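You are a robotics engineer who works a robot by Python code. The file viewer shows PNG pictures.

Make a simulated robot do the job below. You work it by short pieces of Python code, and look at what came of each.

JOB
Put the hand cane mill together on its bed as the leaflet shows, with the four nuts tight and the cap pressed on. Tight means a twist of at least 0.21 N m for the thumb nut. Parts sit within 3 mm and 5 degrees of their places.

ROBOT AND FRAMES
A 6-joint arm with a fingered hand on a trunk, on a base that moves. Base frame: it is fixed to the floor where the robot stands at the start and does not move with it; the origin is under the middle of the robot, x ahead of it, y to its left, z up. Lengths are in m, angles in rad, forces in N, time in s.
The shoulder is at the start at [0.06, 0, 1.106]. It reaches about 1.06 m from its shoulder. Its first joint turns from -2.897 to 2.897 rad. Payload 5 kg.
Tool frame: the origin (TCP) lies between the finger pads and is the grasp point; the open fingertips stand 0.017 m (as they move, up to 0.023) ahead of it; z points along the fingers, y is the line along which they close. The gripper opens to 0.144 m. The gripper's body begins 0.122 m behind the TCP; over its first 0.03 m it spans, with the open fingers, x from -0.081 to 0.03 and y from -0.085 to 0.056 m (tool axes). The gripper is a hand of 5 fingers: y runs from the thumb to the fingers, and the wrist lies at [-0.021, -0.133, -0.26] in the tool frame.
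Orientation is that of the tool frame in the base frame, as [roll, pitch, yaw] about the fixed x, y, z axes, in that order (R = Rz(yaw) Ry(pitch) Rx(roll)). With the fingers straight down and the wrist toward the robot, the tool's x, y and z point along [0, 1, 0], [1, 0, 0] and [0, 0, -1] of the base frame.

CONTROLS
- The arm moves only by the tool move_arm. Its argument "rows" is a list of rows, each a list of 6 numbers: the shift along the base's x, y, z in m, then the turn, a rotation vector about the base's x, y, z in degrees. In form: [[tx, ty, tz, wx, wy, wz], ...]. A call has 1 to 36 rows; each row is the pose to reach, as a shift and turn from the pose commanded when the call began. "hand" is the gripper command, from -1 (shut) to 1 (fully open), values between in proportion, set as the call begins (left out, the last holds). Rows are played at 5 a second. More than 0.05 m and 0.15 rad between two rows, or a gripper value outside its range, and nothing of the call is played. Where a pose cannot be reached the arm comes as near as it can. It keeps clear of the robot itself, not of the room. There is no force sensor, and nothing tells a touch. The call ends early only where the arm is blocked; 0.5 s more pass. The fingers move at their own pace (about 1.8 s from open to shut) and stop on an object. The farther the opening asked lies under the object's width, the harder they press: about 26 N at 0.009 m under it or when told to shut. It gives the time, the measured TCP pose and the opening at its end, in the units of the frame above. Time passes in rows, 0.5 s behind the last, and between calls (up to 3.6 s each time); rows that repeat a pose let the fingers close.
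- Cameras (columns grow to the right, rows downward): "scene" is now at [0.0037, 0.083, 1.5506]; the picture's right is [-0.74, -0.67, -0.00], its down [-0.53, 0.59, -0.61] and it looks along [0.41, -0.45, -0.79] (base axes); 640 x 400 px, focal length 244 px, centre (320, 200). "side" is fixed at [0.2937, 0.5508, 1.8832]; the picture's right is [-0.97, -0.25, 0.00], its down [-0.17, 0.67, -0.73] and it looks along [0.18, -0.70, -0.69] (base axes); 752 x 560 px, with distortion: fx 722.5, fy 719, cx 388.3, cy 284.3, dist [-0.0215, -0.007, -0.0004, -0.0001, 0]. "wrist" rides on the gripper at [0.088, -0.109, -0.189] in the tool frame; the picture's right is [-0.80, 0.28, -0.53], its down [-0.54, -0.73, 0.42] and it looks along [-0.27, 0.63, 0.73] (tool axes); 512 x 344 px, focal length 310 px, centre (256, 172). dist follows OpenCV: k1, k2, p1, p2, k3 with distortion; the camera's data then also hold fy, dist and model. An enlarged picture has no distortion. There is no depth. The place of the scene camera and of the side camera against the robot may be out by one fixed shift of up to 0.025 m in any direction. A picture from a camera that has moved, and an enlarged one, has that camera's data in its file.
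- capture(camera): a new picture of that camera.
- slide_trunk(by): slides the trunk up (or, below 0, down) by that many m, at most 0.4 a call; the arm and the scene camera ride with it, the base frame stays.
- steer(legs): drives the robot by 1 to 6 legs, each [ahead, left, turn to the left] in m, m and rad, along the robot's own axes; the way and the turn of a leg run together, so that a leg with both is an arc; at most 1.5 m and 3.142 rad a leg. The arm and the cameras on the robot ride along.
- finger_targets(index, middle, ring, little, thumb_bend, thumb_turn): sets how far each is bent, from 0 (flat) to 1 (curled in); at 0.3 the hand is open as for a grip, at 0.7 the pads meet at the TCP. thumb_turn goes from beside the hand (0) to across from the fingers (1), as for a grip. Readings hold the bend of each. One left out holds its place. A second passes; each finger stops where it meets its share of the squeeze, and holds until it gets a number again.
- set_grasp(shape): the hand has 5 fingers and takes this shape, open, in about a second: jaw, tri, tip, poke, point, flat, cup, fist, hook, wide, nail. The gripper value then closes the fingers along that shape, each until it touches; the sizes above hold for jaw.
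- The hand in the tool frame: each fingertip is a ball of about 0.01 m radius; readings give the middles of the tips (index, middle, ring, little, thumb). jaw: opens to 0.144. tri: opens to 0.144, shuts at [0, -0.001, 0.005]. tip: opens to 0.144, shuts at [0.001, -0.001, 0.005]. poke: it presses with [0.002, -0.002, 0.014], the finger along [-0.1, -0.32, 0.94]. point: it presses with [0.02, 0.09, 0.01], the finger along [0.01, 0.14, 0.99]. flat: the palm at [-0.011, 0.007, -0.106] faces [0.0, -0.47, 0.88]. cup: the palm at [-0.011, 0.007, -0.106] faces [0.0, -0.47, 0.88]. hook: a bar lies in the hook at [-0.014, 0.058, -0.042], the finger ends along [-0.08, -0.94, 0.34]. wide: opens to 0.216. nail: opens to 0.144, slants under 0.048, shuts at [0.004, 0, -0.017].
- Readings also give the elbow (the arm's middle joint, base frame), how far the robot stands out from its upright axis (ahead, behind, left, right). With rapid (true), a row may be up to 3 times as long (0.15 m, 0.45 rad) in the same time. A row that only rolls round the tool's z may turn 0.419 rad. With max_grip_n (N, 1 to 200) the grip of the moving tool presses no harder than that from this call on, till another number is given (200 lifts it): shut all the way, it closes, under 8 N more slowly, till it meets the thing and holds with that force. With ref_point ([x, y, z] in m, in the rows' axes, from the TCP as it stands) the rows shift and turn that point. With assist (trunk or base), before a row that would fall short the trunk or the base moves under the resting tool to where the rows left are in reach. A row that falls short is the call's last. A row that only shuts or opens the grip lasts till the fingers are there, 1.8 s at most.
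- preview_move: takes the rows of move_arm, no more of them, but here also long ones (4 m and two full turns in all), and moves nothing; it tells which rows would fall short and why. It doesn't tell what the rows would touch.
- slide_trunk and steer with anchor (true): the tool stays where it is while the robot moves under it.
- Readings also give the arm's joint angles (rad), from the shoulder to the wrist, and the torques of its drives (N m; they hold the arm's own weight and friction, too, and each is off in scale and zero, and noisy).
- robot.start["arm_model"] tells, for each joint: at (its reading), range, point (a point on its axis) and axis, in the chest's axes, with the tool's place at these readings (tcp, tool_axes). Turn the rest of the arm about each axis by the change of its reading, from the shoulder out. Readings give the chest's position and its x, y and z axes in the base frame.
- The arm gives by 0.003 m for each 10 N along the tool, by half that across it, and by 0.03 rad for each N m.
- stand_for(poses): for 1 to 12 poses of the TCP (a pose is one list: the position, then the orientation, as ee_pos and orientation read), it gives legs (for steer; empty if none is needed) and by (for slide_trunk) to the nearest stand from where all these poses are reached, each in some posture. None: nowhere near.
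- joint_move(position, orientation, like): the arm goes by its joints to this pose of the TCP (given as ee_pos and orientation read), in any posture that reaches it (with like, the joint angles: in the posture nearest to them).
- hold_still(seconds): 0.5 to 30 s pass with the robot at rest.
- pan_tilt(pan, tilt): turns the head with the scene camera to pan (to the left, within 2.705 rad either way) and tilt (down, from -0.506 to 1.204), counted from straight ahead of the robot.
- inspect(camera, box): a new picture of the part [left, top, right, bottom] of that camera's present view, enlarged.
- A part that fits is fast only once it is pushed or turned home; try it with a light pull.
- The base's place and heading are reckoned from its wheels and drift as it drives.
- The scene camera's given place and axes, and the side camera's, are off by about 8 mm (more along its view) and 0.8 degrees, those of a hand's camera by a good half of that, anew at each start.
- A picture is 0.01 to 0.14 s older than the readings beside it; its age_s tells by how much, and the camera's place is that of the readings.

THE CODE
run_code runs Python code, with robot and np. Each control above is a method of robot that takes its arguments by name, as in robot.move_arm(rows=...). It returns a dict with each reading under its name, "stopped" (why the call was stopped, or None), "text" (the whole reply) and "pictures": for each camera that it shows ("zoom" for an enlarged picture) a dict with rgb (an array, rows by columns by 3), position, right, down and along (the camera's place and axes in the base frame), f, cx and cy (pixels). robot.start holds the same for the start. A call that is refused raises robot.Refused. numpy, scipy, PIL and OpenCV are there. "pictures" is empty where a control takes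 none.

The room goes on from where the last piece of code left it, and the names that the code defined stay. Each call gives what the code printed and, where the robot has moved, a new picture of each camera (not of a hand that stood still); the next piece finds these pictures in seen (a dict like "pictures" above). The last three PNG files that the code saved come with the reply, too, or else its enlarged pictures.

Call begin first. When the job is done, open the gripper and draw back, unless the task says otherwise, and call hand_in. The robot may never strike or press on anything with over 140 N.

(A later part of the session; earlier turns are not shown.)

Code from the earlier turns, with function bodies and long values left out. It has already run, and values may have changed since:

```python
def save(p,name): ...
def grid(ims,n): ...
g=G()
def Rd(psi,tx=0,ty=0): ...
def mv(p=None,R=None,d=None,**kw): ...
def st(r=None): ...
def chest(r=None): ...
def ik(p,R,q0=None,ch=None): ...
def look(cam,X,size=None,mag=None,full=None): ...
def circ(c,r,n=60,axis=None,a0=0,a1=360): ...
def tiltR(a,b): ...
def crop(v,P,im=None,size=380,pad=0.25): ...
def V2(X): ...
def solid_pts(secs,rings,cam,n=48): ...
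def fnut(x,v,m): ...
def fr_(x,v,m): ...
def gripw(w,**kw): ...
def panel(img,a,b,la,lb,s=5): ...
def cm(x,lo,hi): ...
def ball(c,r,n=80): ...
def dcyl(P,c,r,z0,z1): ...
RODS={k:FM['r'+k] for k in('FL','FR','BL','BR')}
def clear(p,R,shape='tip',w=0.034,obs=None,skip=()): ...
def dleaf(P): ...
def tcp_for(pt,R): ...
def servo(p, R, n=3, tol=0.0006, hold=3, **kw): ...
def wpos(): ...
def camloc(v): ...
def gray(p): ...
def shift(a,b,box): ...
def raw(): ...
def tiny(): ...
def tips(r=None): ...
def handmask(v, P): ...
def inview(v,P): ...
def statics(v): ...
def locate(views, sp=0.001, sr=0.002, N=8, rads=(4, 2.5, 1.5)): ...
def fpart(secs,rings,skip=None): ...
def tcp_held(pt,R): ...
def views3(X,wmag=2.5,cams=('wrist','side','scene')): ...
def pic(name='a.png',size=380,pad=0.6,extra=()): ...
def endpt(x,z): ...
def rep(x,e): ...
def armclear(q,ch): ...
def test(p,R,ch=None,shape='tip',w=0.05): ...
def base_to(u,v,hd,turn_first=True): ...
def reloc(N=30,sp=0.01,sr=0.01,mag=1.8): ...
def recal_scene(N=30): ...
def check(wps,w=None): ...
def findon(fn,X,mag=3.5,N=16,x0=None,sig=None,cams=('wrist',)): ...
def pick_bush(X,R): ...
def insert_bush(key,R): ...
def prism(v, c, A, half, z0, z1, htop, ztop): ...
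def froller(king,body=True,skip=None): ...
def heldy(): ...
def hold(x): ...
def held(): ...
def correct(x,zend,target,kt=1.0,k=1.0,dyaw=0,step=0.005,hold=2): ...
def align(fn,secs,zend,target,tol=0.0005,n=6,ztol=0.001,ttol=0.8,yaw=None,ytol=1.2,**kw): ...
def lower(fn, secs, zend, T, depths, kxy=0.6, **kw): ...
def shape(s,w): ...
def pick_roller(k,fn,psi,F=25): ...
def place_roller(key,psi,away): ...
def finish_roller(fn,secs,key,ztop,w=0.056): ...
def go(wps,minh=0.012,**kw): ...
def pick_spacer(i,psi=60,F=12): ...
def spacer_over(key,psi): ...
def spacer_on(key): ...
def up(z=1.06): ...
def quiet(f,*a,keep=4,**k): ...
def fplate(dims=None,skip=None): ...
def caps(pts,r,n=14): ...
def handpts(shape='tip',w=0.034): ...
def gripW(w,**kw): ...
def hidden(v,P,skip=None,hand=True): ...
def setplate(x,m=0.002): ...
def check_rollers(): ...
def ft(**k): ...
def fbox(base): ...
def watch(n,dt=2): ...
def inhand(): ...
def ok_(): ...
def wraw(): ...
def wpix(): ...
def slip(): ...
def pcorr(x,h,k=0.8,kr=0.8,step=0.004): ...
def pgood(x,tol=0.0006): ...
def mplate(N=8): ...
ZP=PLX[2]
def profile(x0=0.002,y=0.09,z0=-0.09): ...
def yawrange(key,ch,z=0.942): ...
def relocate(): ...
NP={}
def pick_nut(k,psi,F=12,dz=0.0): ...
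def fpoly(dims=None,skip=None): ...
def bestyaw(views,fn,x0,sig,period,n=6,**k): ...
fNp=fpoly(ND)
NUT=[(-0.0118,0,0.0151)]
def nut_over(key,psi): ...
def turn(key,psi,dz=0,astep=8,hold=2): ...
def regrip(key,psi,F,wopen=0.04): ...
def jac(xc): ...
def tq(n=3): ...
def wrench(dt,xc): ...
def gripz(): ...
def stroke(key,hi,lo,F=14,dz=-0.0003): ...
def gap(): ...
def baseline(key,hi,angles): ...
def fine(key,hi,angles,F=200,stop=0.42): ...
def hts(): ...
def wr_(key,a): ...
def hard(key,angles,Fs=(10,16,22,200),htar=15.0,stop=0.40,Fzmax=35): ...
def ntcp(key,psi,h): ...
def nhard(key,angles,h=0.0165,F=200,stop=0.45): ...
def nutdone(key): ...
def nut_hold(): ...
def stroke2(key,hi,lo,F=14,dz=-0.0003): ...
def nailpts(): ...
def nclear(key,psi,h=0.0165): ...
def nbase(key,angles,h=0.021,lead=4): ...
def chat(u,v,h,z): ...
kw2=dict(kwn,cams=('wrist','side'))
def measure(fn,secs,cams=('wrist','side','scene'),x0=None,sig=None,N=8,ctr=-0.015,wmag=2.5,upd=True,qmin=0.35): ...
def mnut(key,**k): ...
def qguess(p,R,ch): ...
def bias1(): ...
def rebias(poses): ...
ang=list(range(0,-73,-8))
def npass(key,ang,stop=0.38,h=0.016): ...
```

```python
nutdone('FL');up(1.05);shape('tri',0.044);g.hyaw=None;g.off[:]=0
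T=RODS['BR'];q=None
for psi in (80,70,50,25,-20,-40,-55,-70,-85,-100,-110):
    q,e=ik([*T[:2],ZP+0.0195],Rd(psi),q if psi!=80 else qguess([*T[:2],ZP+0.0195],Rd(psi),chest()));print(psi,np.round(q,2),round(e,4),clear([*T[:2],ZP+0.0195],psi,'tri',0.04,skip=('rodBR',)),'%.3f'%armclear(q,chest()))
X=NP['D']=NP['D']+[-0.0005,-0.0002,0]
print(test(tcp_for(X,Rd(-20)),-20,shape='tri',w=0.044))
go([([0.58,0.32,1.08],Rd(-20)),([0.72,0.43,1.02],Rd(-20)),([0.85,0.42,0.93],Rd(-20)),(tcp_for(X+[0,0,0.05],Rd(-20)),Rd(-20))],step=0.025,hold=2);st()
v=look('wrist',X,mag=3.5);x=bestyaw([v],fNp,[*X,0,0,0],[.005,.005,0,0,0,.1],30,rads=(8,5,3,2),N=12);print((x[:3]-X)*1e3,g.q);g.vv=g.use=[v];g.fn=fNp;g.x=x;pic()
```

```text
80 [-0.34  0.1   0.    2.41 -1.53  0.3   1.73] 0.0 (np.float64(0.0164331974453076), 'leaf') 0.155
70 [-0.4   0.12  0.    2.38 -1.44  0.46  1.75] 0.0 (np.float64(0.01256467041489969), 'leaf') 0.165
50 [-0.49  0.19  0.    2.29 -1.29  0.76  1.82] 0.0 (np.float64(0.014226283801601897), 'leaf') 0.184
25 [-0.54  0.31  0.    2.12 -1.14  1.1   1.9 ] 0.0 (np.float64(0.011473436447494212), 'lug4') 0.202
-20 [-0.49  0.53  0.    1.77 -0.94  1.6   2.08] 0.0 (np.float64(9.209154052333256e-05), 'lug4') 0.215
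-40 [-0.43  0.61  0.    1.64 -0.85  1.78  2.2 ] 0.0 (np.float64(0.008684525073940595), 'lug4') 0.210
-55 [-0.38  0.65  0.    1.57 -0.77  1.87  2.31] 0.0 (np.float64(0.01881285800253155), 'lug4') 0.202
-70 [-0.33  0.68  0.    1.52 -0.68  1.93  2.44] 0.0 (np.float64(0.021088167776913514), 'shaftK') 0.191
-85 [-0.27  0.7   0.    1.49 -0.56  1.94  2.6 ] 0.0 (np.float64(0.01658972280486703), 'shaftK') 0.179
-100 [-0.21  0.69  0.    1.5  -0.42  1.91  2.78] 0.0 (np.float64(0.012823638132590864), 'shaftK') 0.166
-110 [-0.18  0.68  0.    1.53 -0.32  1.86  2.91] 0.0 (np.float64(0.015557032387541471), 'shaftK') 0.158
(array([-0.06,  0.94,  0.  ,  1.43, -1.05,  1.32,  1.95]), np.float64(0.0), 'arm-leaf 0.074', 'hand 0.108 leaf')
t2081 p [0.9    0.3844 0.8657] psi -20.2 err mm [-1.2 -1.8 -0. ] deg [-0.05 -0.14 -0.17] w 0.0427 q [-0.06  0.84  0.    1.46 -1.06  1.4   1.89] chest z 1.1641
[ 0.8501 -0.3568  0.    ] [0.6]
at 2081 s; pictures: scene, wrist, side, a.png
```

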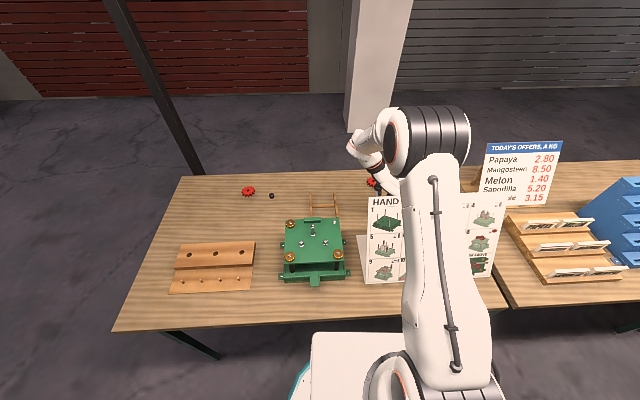

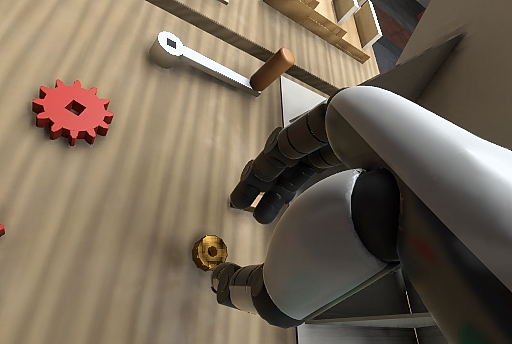

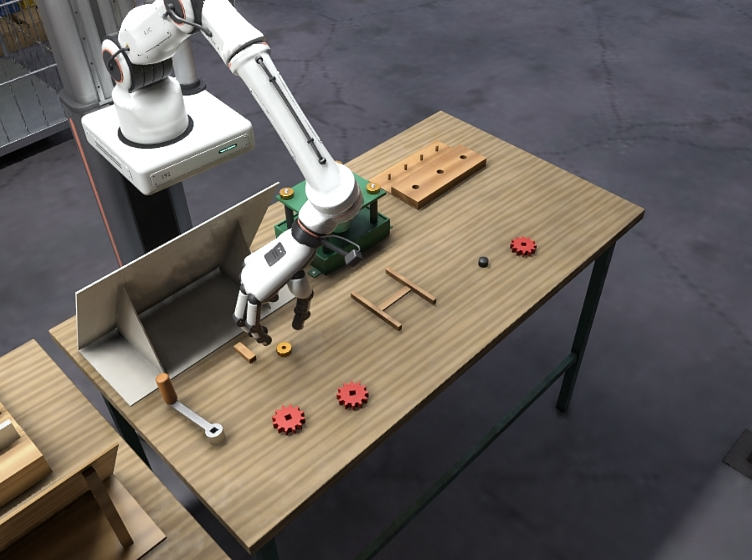

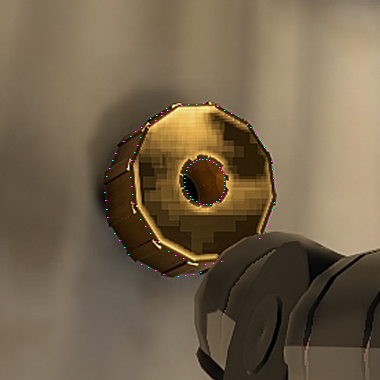

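```python
NP['D']=X=X+[0.0005,-0.0002,0]
print(test(tcp_for(X,Rd(-5)),-5,shape='tri',w=0.044))
go([(tcp_for(X+[0,0,0.05],Rd(-5)),Rd(-5))])
pick_nut('D',-5,dz=-0.0003);nut_hold();pic()
```

```text
(array([-0.06,  0.86,  0.  ,  1.59, -1.13,  1.11,  1.94]), np.float64(0.0), 'arm-leaf 0.055', 'hand 0.080 leaf')
found [0.0001 0.0009 0.    ] [0.55]
[ 0.0012 -0.001  -0.0007]
[ 32.5   9.7   1.1  31.5 -14.    1.7 -34.6   2.6   3. ]
t2092 p [0.9004 0.3882 0.8176] psi -5.0 err mm [-0.8  1.6  1.3] deg [ 0.18  0.08 -0.04] w 0.0175 q [-0.07  0.86  0.    1.58 -1.13  1.12  1.93] chest z 1.1641
[ 16.3  11.6   0.7  15.1 -12.4   0.5 -25.9   3.4   1.6]
held [0.8999 0.3855 0.8247 0.0675 0.0358] [0.61]
nut in hand [ 1.5  5.6 24.1] [0.63] 0.0178
at 2093 s; pictures: scene, wrist, side, a.png
```

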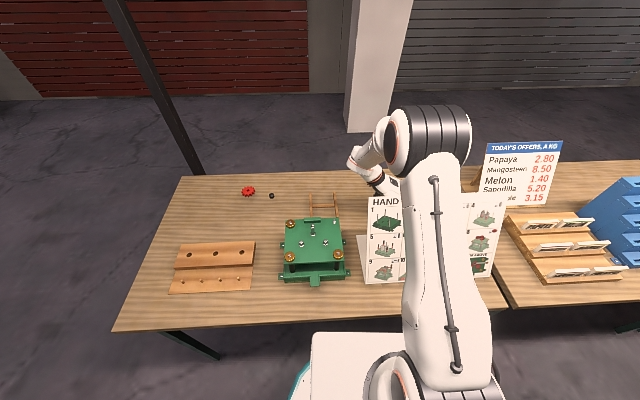

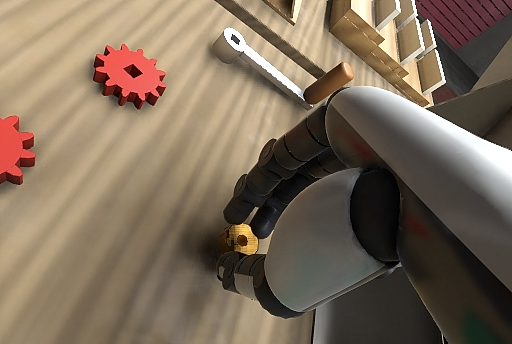

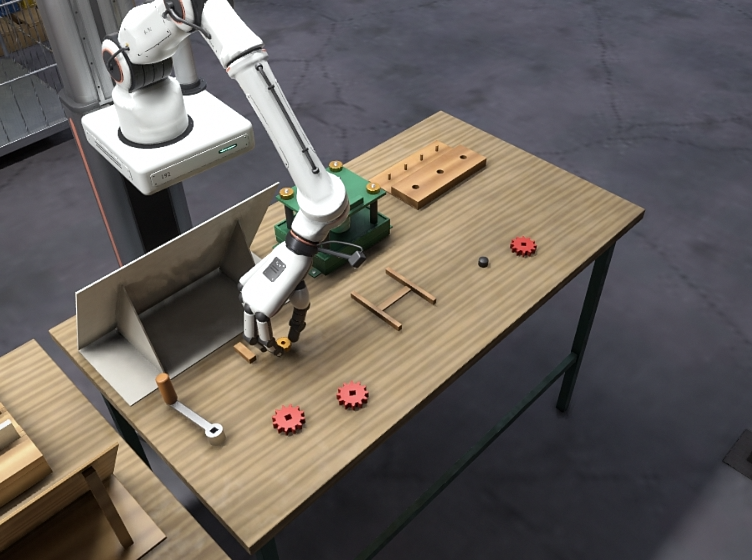

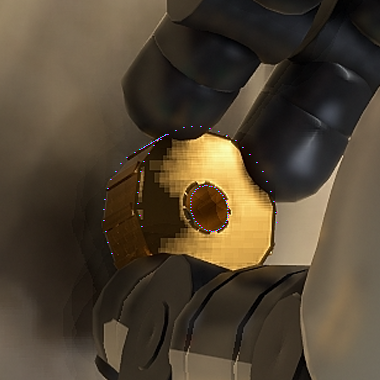

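```python
h0=g.hp.copy();g.last=robot.hold_still(seconds=3);nut_hold();print((g.hp-h0)*1e3)
assert np.linalg.norm(g.hp-h0)<0.0012
go([([0.88,0.41,0.90],Rd(-20)),([0.76,0.41,1.0],Rd(-45)),([0.70,0.32,1.03],Rd(-60))],step=0.02)
T=RODS['BR'];nut_over('BR',-60);pic()
```

```text
nut in hand [ 3.7  5.7 24.7] [0.62] 0.0169
[-0.0388 -0.239  -0.3322]
err mm [-1.21 -1.39  5.11] tilt [ 2.7 -0.1] ['wr', 'si'] [0.7, 0.64] w 0.0162
[(0.89, 235, array([-0.4,  0.9, -2.3, -7.8,  1.3, -0.3])), (0.82, 341, array([-0. ,  3.1,  0. , -5.1,  4.3, -3.8]))]
at 2104 s; pictures: scene, wrist, side, a.png
```

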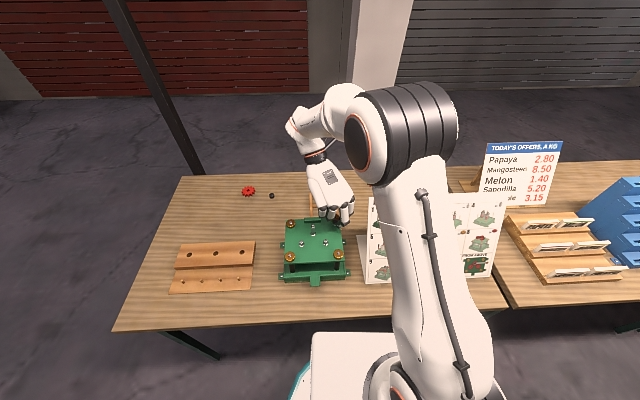

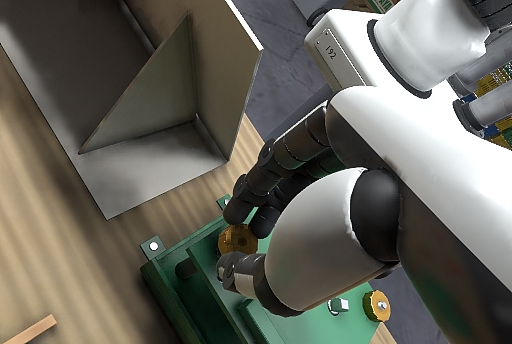

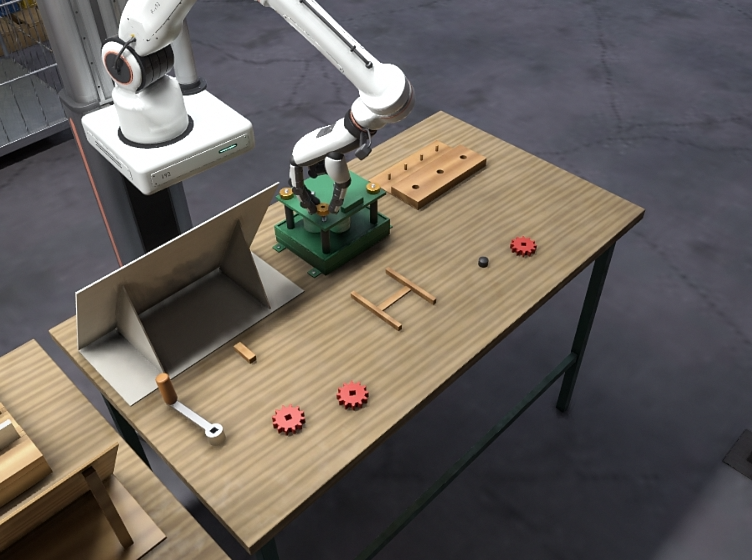

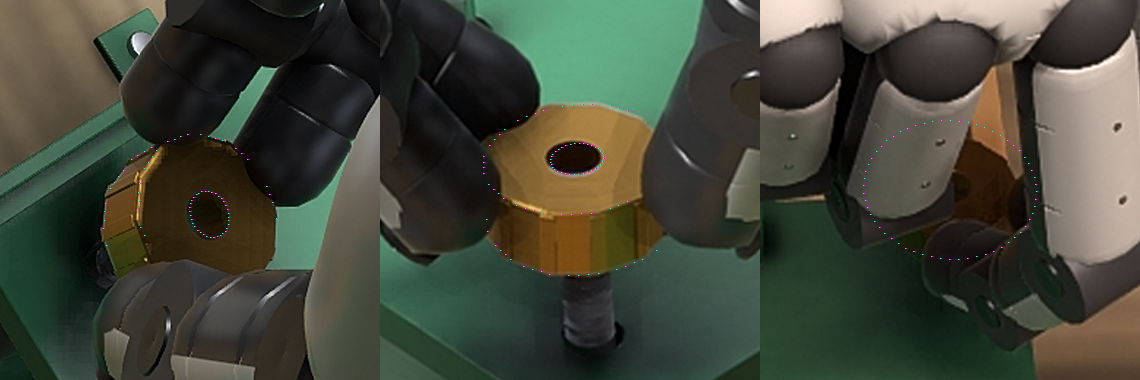

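```python
x,e=align(fNp,NUT,-0.0118,T+[0,0,0.0025],tol=0.0006,ttol=20,n=4,**kw2);print(g.lqs)
if np.hypot(*e[:2])<0.0011:
    ok=lower(fNp,NUT,-0.0118,T,[0.0015,0.004,0.007,0.011],**kw2);print(ok,(g.x[2]-0.0118-ZP)*1e3,np.round(hts(),1));st()
pic()
```

```text
err mm [-1.2  -1.32  2.61] tilt [ 2.8 -0.1] ['wr', 'si'] [0.73, 0.56] w 0.0162
err mm [-0.35 -1.    0.18] tilt [2.1 0.5] ['wr', 'si'] [0.59, 0.71] w 0.0161
err mm [-0.26  0.68  0.75] tilt [3.8 1.2] ['wr', 'si'] [0.68, 0.62] w 0.0161
err mm [-0.29  0.57 -0.46] tilt [3.1 1. ] ['wr', 'si'] [0.62, 0.66] w 0.0161
err mm [ 0.62 -0.66 -0.57] tilt [2.6 1. ] ['wr', 'si'] [0.67, 0.69] w 0.0161
[(0.89, 243, array([-0.4, -0.9, -1.9, -8. ,  0.7,  0. ]))]
err mm [ 0.25  0.68 -0.97] tilt [2.8 1.8] ['wr', 'si'] [0.54, 0.7] w 0.0162
err mm [ 0.05  0.12 -1.13] tilt [1.8 0.7] ['wr', 'si'] [0.56, 0.69] w 0.0163
lags
False 15.307659366520344 [31.4 31.3 32.1]
t2109 p [0.6749 0.2593 0.9622] psi -60.0 err mm [-0.3  0.3  2.6] deg [-0.03 -0.02 -0.04] w 0.0163 q [-0.36  0.64  0.    1.55 -0.77  1.94  2.32] chest z 1.1637
at 2109 s; pictures: scene, wrist, side, a.png
```

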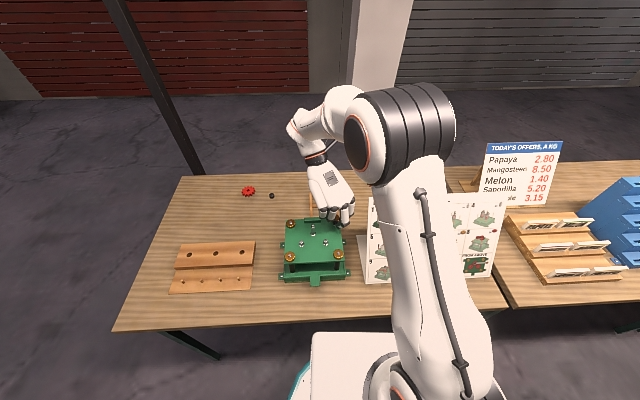

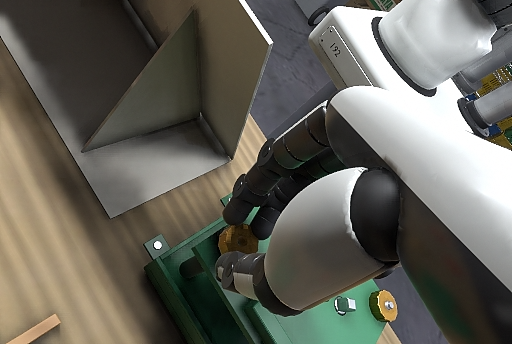

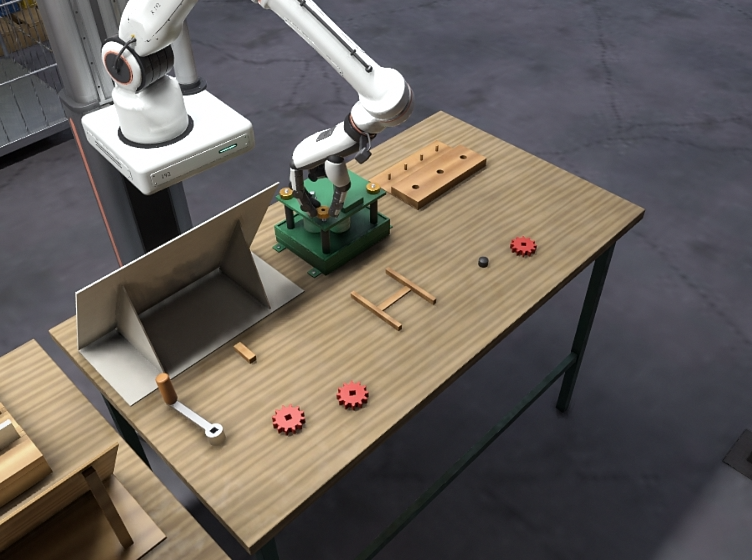

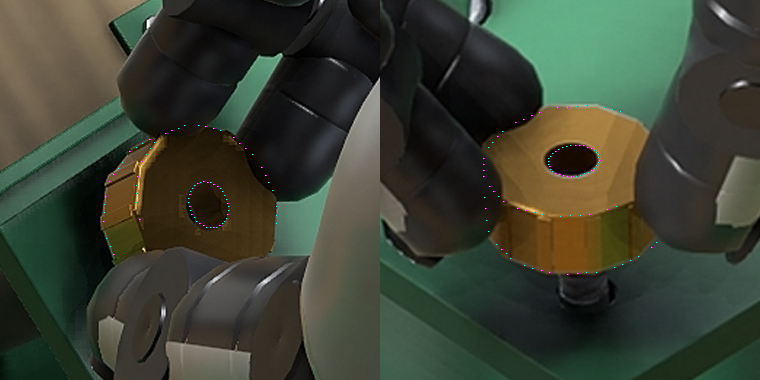

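```python
mv(d=[0,0,0.004],hold=1);mv(d=[0.0001,-0.0009,0],hold=2)
x=measure(fNp,NUT,**kw2);rep(x,endpt(x,-0.0118)-T);print(g.lqs)
ok=lower(fNp,NUT,-0.0118,T,[0.0035],**kw2);print(ok,(g.x[2]-0.0118-ZP)*1e3,np.round(hts(),1));st();pic()
```

```text
err mm [ 0.06 -1.4   0.1 ] tilt [0.8 0.2] ['wr', 'si'] [0.53, 0.53] w 0.0156
[(0.88, 234, array([-1.9,  0.7, -1.4, -9. ,  1.7,  0.1]))]
err mm [ 0.06 -1.7  -1.17] tilt [2.2 0.4] ['wr', 'si'] [0.57, 0.73] w 0.0181
lags
False 15.266540002577656 [31.1 30.1 30.8]
t2111 p [0.676  0.2583 0.9607] psi -60.2 err mm [0.7 0.1 0.7] deg [-0.08 -0.05 -0.16] w 0.0181 q [-0.36  0.63  0.    1.55 -0.77  1.94  2.33] chest z 1.1637
at 2111 s; pictures: scene, wrist, side, a.png
```

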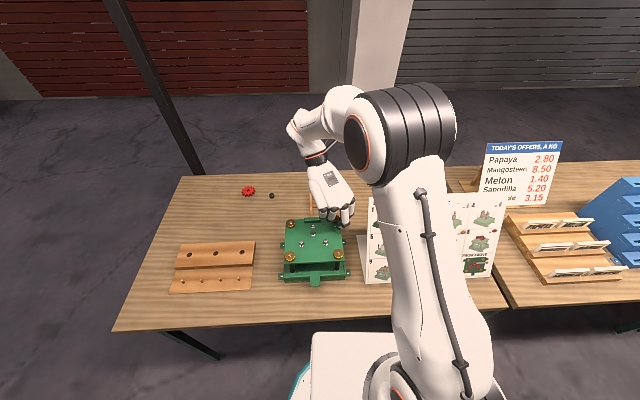

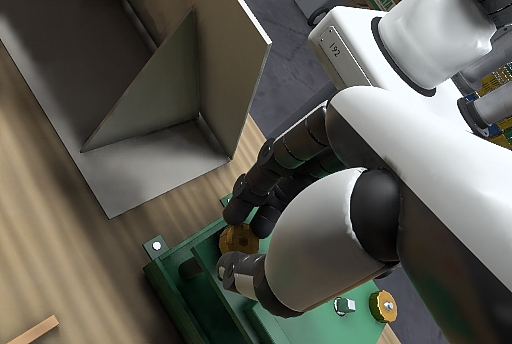

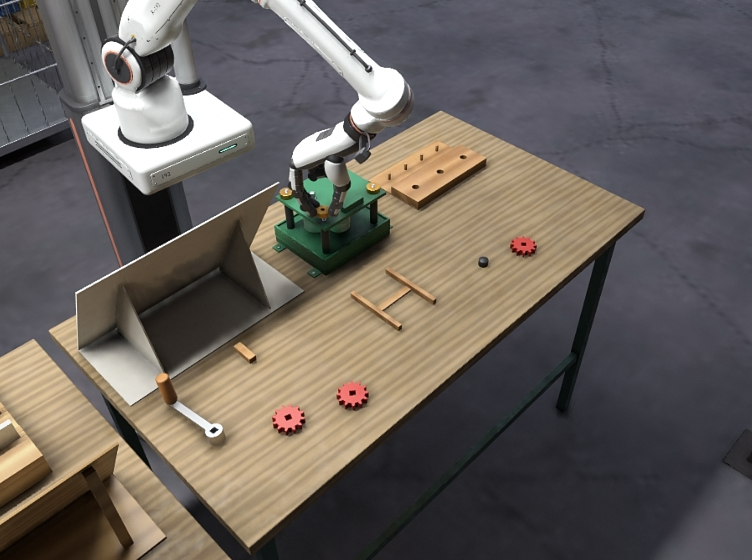

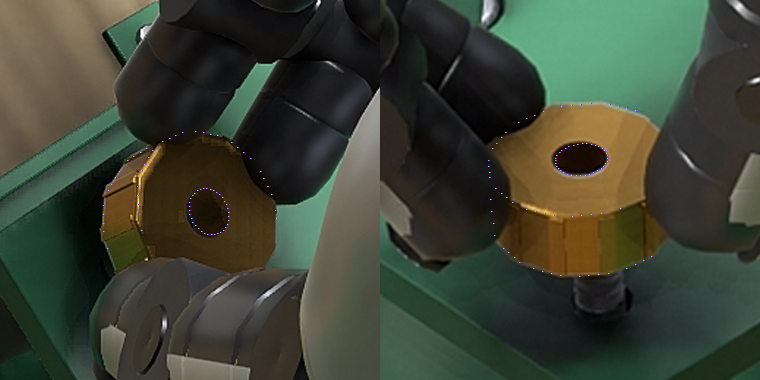

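```python
mv(d=[0,0,0.007],hold=2)
x=measure(fNp,NUT,**kw2);rep(x,endpt(x,-0.0118)-T);print(g.lqs)
v=g.vv[1]
P=np.vstack([circ([*T[:2],ZP],0.004,30)[0],circ([*T[:2],T[2]-0.002],0.004,30)[0],np.linspace([*T[:2],ZP],[*T[:2],T[2]+0.02],20),fNp(x,v,None)[0]])
w=g.vv[0]
save(grid([crop(v,P,size=700,pad=0.2),crop(w,np.vstack([P[:80],fNp(x,w,None)[0]]),size=700,pad=0.3)],2),'a.png');print(v.R[:,0],(T-v.C)/np.linalg.norm(T-v.C))
```

```text
err mm [-4.61 -7.8  -5.04] tilt [2. 3.] ['wr', 'si'] [0.15, 0.21] w 0.0148
[(0.84, 296, array([ -0.4,   0.2,  -0.3, -11.7,   0.5,   5.4]))]
[-0.6989  0.7152 -0.0001] [-0.4965 -0.6091 -0.6185]
at 2112 s; pictures: scene, wrist, side, a.png
```

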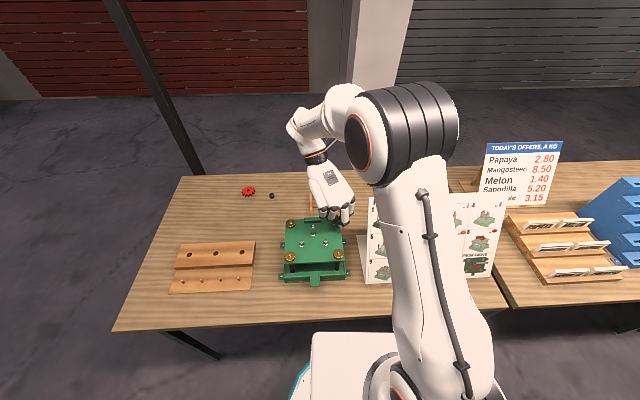

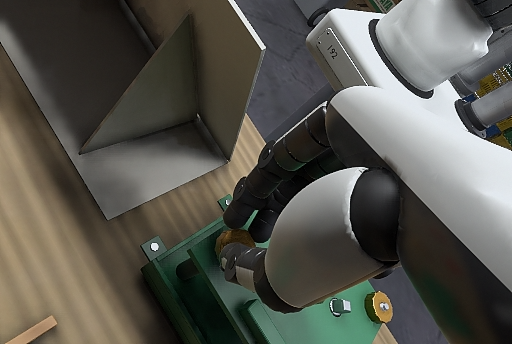

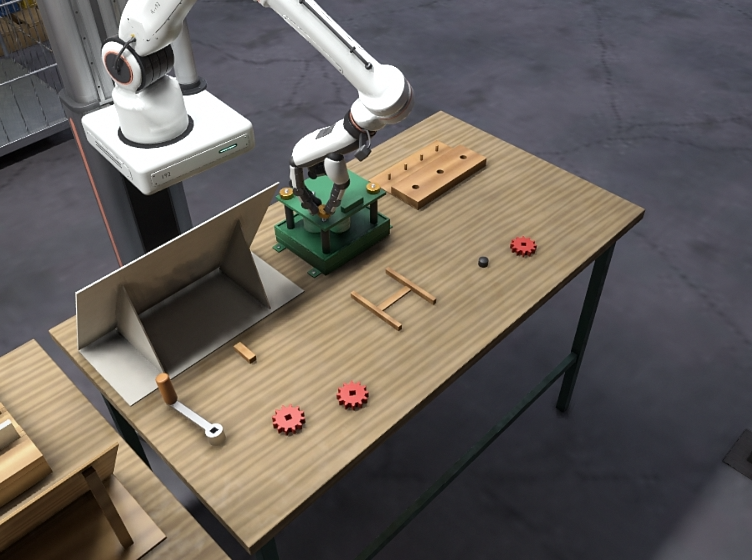

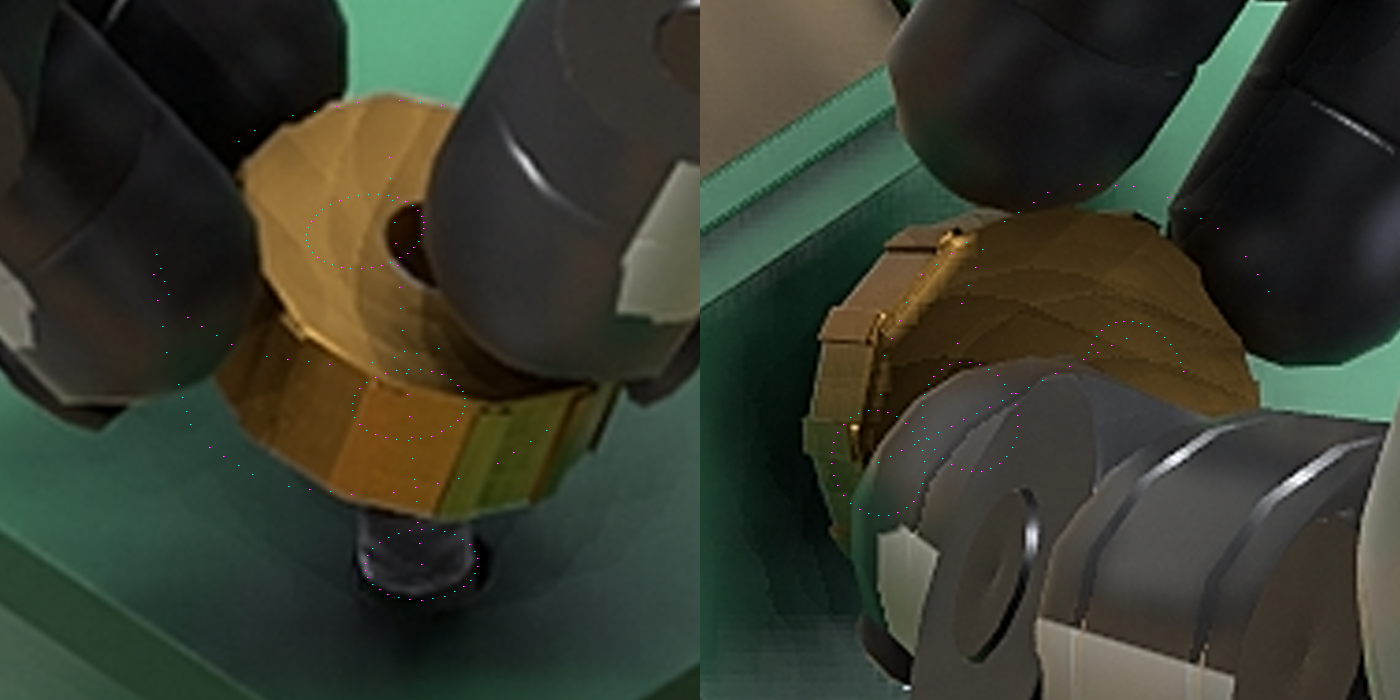

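```python
vv=views3(T+[0,0,0.008],3.5,('wrist','side','scene'))
best=[]
for tx in (-0.2,-0.35,-0.5):
  for ty in (-0.1,-0.25):
    for dx in ([-0.002,0.004,0.011],[-0.003,0.005,0.009]):
        y=bestyaw(vv[:2],fNp,[*(T+dx),tx,ty,0],[.003,.003,.003,.15,.15,.1],30,n=3,N=16,rads=(8,5,3,2));best.append((np.mean(g.q),y,g.q))
best.sort(key=lambda t:-t[0])
for s,y,q in best[:4]: print(q,np.round((y[:3]-T)*1e3,1),np.round(np.degrees(y[3:]),1),'bottom',np.round((y[:3]-tiltR(y[3],y[4])[:,2]*0.0118-T)*1e3,1))
g.x=best[0][1];g.vv=vv;g.fn=fNp;pic(size=600,pad=0.4);print(np.round((tips()-T)[[0,1,4]]*1e3,1),g.last['width'])
```

```text
[0.64, 0.76] [-2.4  2.2 11.8] [-16.5  -9.4   2.9] bottom [-0.5 -1.2  0.7]
[0.61, 0.78] [-2.4  2.1 11.7] [-16.6  -9.5   3.7] bottom [-0.5 -1.2  0.6]
[0.65, 0.74] [-2.4  2.1 11.7] [-16.2  -9.2   4.3] bottom [-0.5 -1.2  0.6]
[0.65, 0.74] [-2.4  2.1 11.8] [-16.3  -9.2   4.5] bottom [-0.5 -1.2  0.6]
[[ 21.4  -9.   18.3]
 [ -0.8 -21.5  18. ]
 [ -4.9  12.4  20.3]] 0.0148
at 2112 s; pictures: a.png
```

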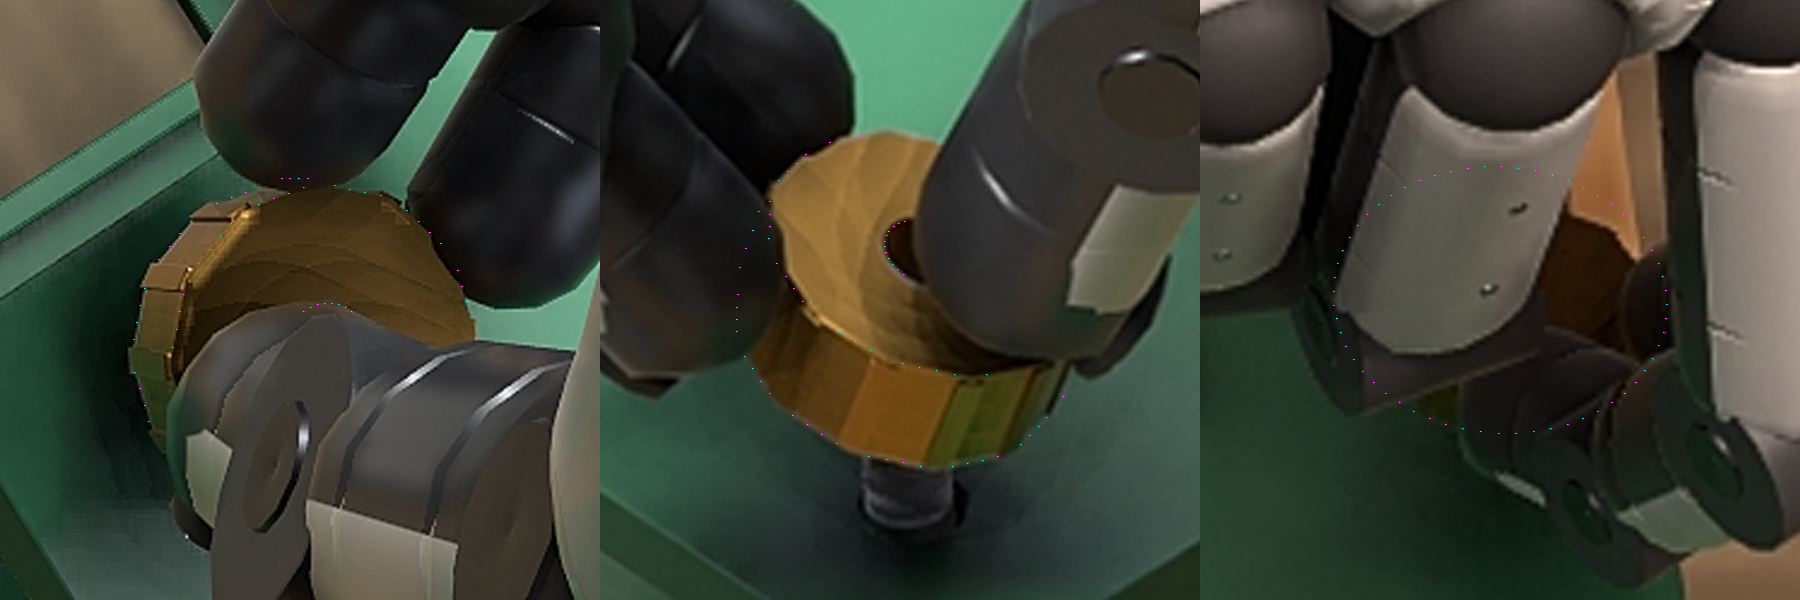

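```python
bk=[k for k in g.last if 'bend' in k.lower() or 'finger' in k.lower()];print({k:g.last[k] for k in bk})
```

```text
{'bend': [0.69, 0.68, 1.0, 1.0, 0.65, 1.0], 'fingertips': [[0.012, 0.0134, 0.005], [-0.0135, 0.0131, 0.0053], [-0.036, -0.0066, -0.0927], [-0.0533, -0.0077, -0.0993], [-0.0001, -0.0183, 0.003]]}
at 2112 s; pictures: none, as the robot has not moved
```

```python
def peek(x0=None,sig=[.003,.003,.003,.15,.15,.1]):
    vv=views3(T+[0,0,0.004],3.5,('wrist','side'));x0=g.x if x0 is None else x0;best=[]
    for k in (1,0.5,0):
        for dz in (0,-0.004,-0.008):
            y0=np.array(x0,float);y0[:2]=T[:2]+k*(y0[:2]-T[:2]);y0[3:5]*=k;y0[2]+=dz
            y=bestyaw(vv,fNp,y0,sig,30,n=2,N=12,rads=(8,5,3,2));best.append((np.mean(g.q),y,g.q))
    s,y,q=max(best,key=lambda t:t[0]);print(q,np.round((y[:3]-T)*1e3,1),np.round(np.degrees(y[3:]),1),'bottom',np.round((y[:3]-tiltR(y[3],y[4])[:,2]*0.0118-T)*1e3,1))
    g.x=y;g.vv=vv;g.fn=fNp;pic(size=600,pad=0.4);print(np.round((tips()-T)[[0,1,4]]*1e3,1).tolist(),g.last['width'],g.last['bend'])
g.last=robot.finger_targets(thumb_bend=0.635);peek()
```

```text
[0.75, 0.86] [ 0.3 -0.1  0.7] [0.8 1.1 4.8] bottom [  0.1   0.1 -11.1]
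[[20.9, -8.4, 18.8], [-0.8, -21.4, 19.6], [-7.5, 17.3, 20.0]] 0.0232 [0.69, 0.69, 1.0, 1.0, 0.63, 1.0]
at 2113 s; pictures: scene, wrist, side, a.png
```

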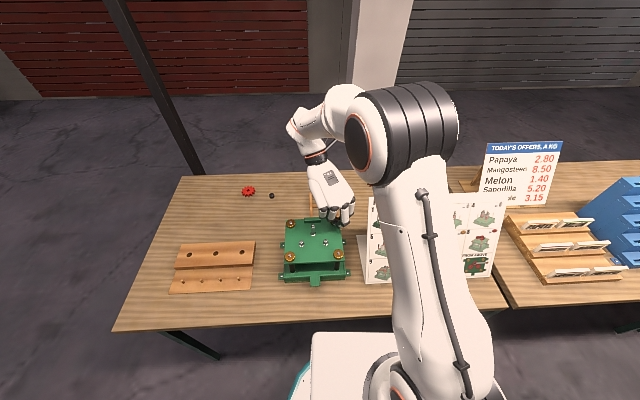

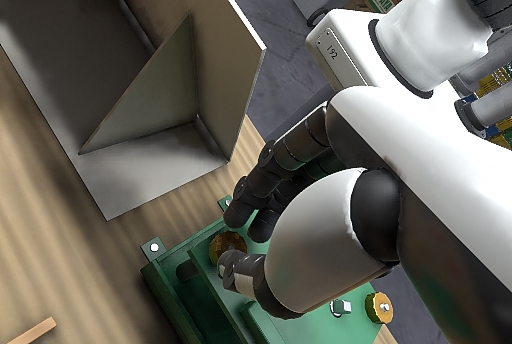

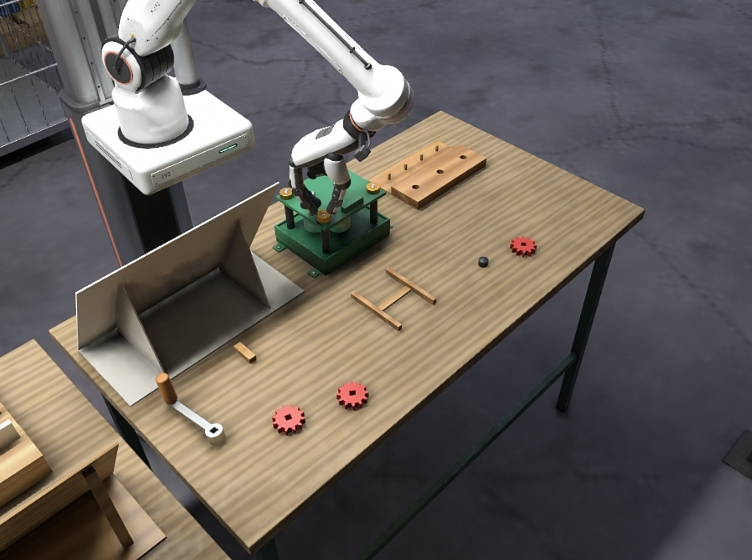

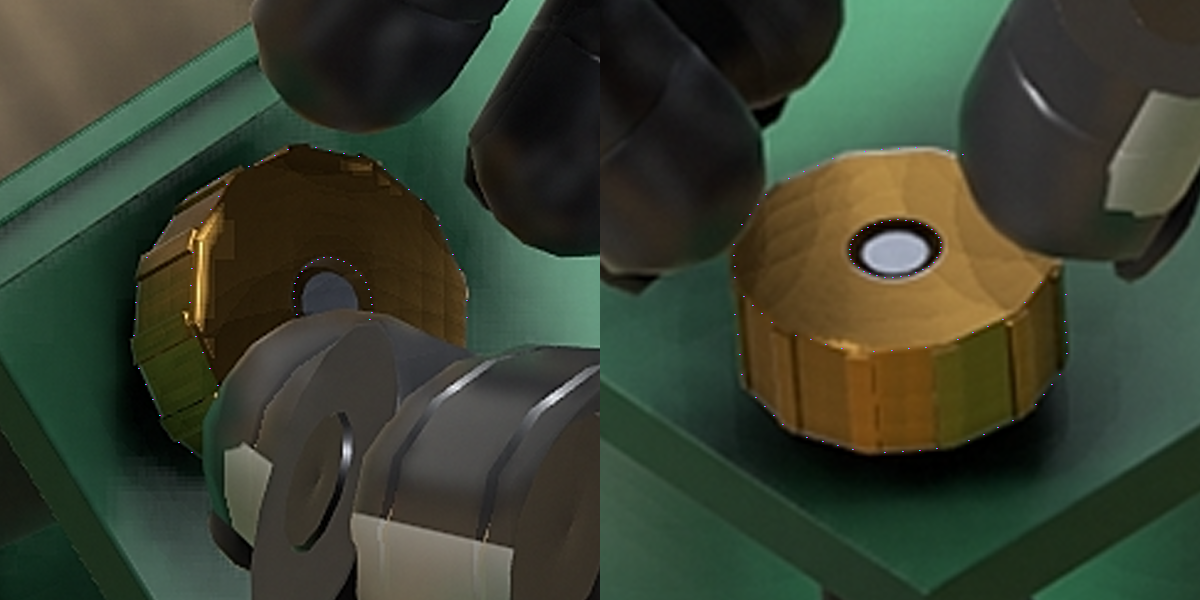

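```python
g.nx=g.x.copy();g.nx[3:5]=0
gripw(0.044,hold=6);print(np.round(np.array(g.last['fingertips'])*1e3,1).tolist())
g.off[:]=0;HB=0.0148
servo([*T[:2],ZP+0.03],Rd(-60),n=1,step=0.005)
for i in range(3): stroke('BR',-42,-108,F=12)
pic()
```

```text
[[12.2, 32.1, 4.6], [-13.6, 31.8, 5.6], [-35.0, -9.7, -78.8], [-50.7, -11.3, -88.6], [0.0, -33.0, 3.9]]
w 0.0223 end [1.3 1.5] thumb x 0.9 h [14.4 13.9 17. ] | BR gap 5.17 mm, yaw 25.7, in hand 13.9 psi -108.2 ['si'] [0.59, 0.75] w 0.0205
w 0.0207 end [1.2 0.3] thumb x 1.7 h [14.4 14.1 15.6] | BR gap 4.76 mm, yaw 21.8, in hand 9.8 psi -107.9 ['si'] [0.67, 0.75] w 0.02
w 0.0206 end [-0.5 -0.6] thumb x -1.6 h [13.7 13.7 16.3] | BR gap 4.47 mm, yaw 15.8, in hand 4.1 psi -108.3 ['si'] [0.69, 0.94] w 0.0187
at 2150 s; pictures: scene, wrist, side, a.png
```

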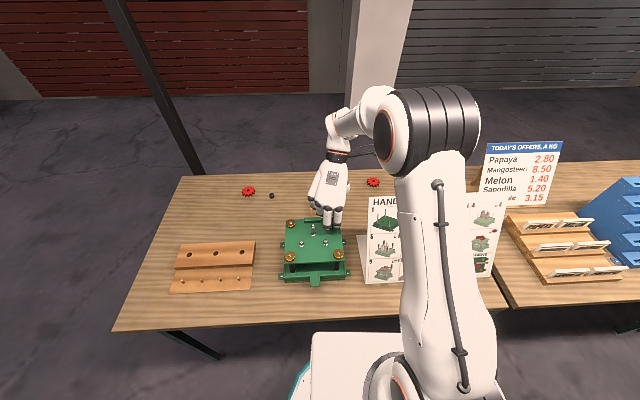

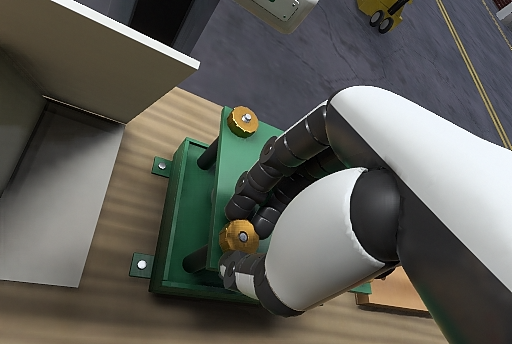

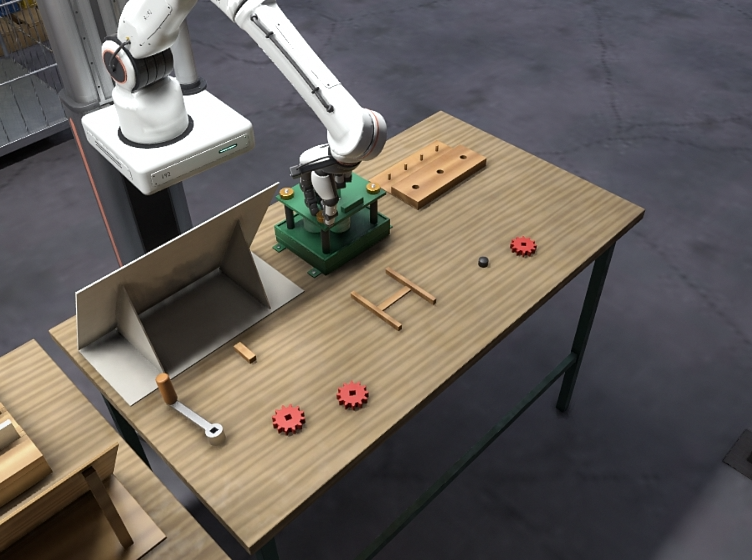

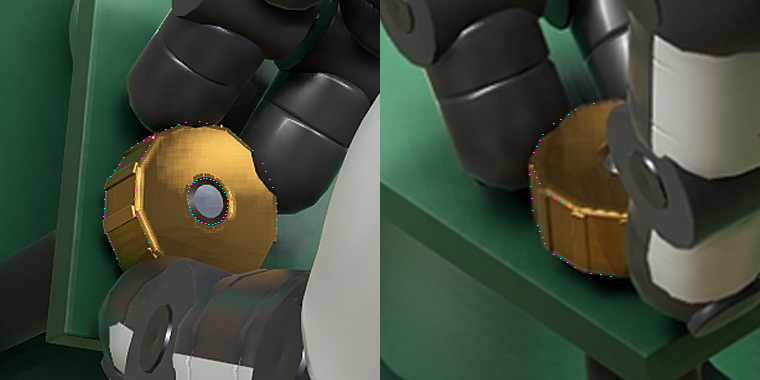

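```python
for i in range(20):
    stroke2('BR',-42,-108,F=12)
    if gap()<0.00045: break
pic()
```

```text
BR gap 4.78 mm, yaw 17.3, in hand 29.5 psi -42.2 ['si'] [0.66, 0.87] w 0.0204
   w 0.0204->0.0185 end [-0.3 -0.1] thumb x -0.1 h [12.6 14.4 14.8]
BR gap 4.61 mm, yaw 15.9, in hand 28.0 psi -42.1 ['si'] [0.68, 0.84] w 0.0225
   w 0.0225->0.0227 end [ 0.2 -0.2] thumb x 0.5 h [14.5 15.1 16.7]
BR gap 4.35 mm, yaw 11.4, in hand 23.5 psi -42.1 ['si'] [0.63, 0.75] w 0.0213
   w 0.0213->0.0219 end [0.2 0.7] thumb x 0.0 h [15.7 15.2 15.9]
BR gap 4.12 mm, yaw 5.9, in hand 18.2 psi -42.2 ['si'] [0.56, 0.8] w 0.0199
   w 0.0199->0.0211 end [ 1.1 -0.6] thumb x 0.7 h [14.1 14.3 15.9]
BR gap 3.75 mm, yaw 1.9, in hand 14.0 psi -42.1 ['si'] [0.45, 0.8] w 0.0161
   w 0.0161->0.0157 end [ 0.1 -0. ] thumb x 0.2 h [14.2 13.5 16. ]
BR gap 3.63 mm, yaw 25.5, in hand 7.5 psi -42.0 ['si'] [0.54, 0.81] w 0.0178
   w 0.0178->0.0131 end [-0.7  1. ] thumb x 0.5 h [13.  14.6 14.9]
BR gap 3.29 mm, yaw 28.7, in hand 11.1 psi -42.3 ['si'] [0.6, 0.81] w 0.0213
   w 0.0213->0.0214 end [0.1 1.2] thumb x 2.0 h [13.2 14.3 15.7]
BR gap 3.04 mm, yaw 26.4, in hand 8.5 psi -42.2 ['si'] [0.54, 0.8] w 0.0214
   w 0.0214->0.0214 end [0.8 1.2] thumb x 0.4 h [14.1 14.7 15.3]
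BR gap 2.88 mm, yaw 21.5, in hand 3.5 psi -41.9 ['si'] [0.58, 0.74] w 0.0222
   w 0.0222->0.0221 end [ 1.1 -0.6] thumb x 0.1 h [14.4 14.1 15.8]
BR gap 2.58 mm, yaw 17.7, in hand 29.8 psi -42.2 ['si'] [0.47, 0.76] w 0.0211
   w 0.0211->0.0191 end [1.7 0.7] thumb x 0.2 h [12.8 13.6 14.9]
BR gap 2.56 mm, yaw 10.5, in hand 22.6 psi -42.1 ['si'] [0.53, 0.72] w 0.0223
   w 0.0223->0.0210 end [0.4 0.1] thumb x 0.0 h [14.2 13.1 15. ]
BR gap 2.31 mm, yaw 4.7, in hand 16.8 psi -42.1 ['si'] [0.61, 0.77] w 0.0195
   w 0.0195->0.0184 end [0.4 0.5] thumb x 0.1 h [13.9 14.3 15.8]
BR gap 2.10 mm, yaw 29.7, in hand 12.0 psi -42.3 ['si'] [0.62, 0.68] w 0.0173
   w 0.0173->0.0122 end [ 1.  -1.3] thumb x 0.3 h [15.  13.5 15.4]
BR gap 1.86 mm, yaw 6.9, in hand 18.8 psi -41.9 ['si'] [0.56, 0.68] w 0.02
   w 0.0200->0.0200 end [ 1.2 -0.9] thumb x 0.5 h [14.7 13.8 15.5]
BR gap 1.61 mm, yaw 28.4, in hand 10.4 psi -42.0 ['si'] [0.48, 0.64] w 0.0186
   w 0.0186->0.0124 end [0.1 2.1] thumb x -0.4 h [14.8 12.4 17.6]
BR gap 1.31 mm, yaw 22.2, in hand 4.4 psi -42.2 ['si'] [0.56, 0.68] w 0.0219
   w 0.0219->0.0229 end [-0.8 -0.8] thumb x 0.9 h [14.  15.3 17. ]
BR gap 1.06 mm, yaw 17.5, in hand 29.5 psi -42.1 ['si'] [0.56, 0.71] w 0.0222
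   w 0.0222->0.0197 end [-0.   0.4] thumb x 0.0 h [14.9 15.5 16.8]
BR gap 0.80 mm, yaw 13.2, in hand 25.1 psi -41.9 ['si'] [0.47, 0.73] w 0.0178
   w 0.0178->0.0182 end [0.5 0.8] thumb x -0.5 h [14.4 15.3 16.3]
BR gap 0.66 mm, yaw 13.0, in hand 25.0 psi -42.1 ['si'] [0.57, 0.84] w 0.0199
   w 0.0199->0.0188 end [1.3 0.2] thumb x -0.3 h [15.3 14.5 17.7]
BR gap 0.43 mm, yaw 15.0, in hand 27.2 psi -42.1 ['si'] [0.46, 0.74] w 0.0175
   w 0.0175->0.0165 end [1.4 1.7] thumb x -1.1 h [14.3 13.3 15.9]
at 2369 s; pictures: scene, wrist, side, a.png
```

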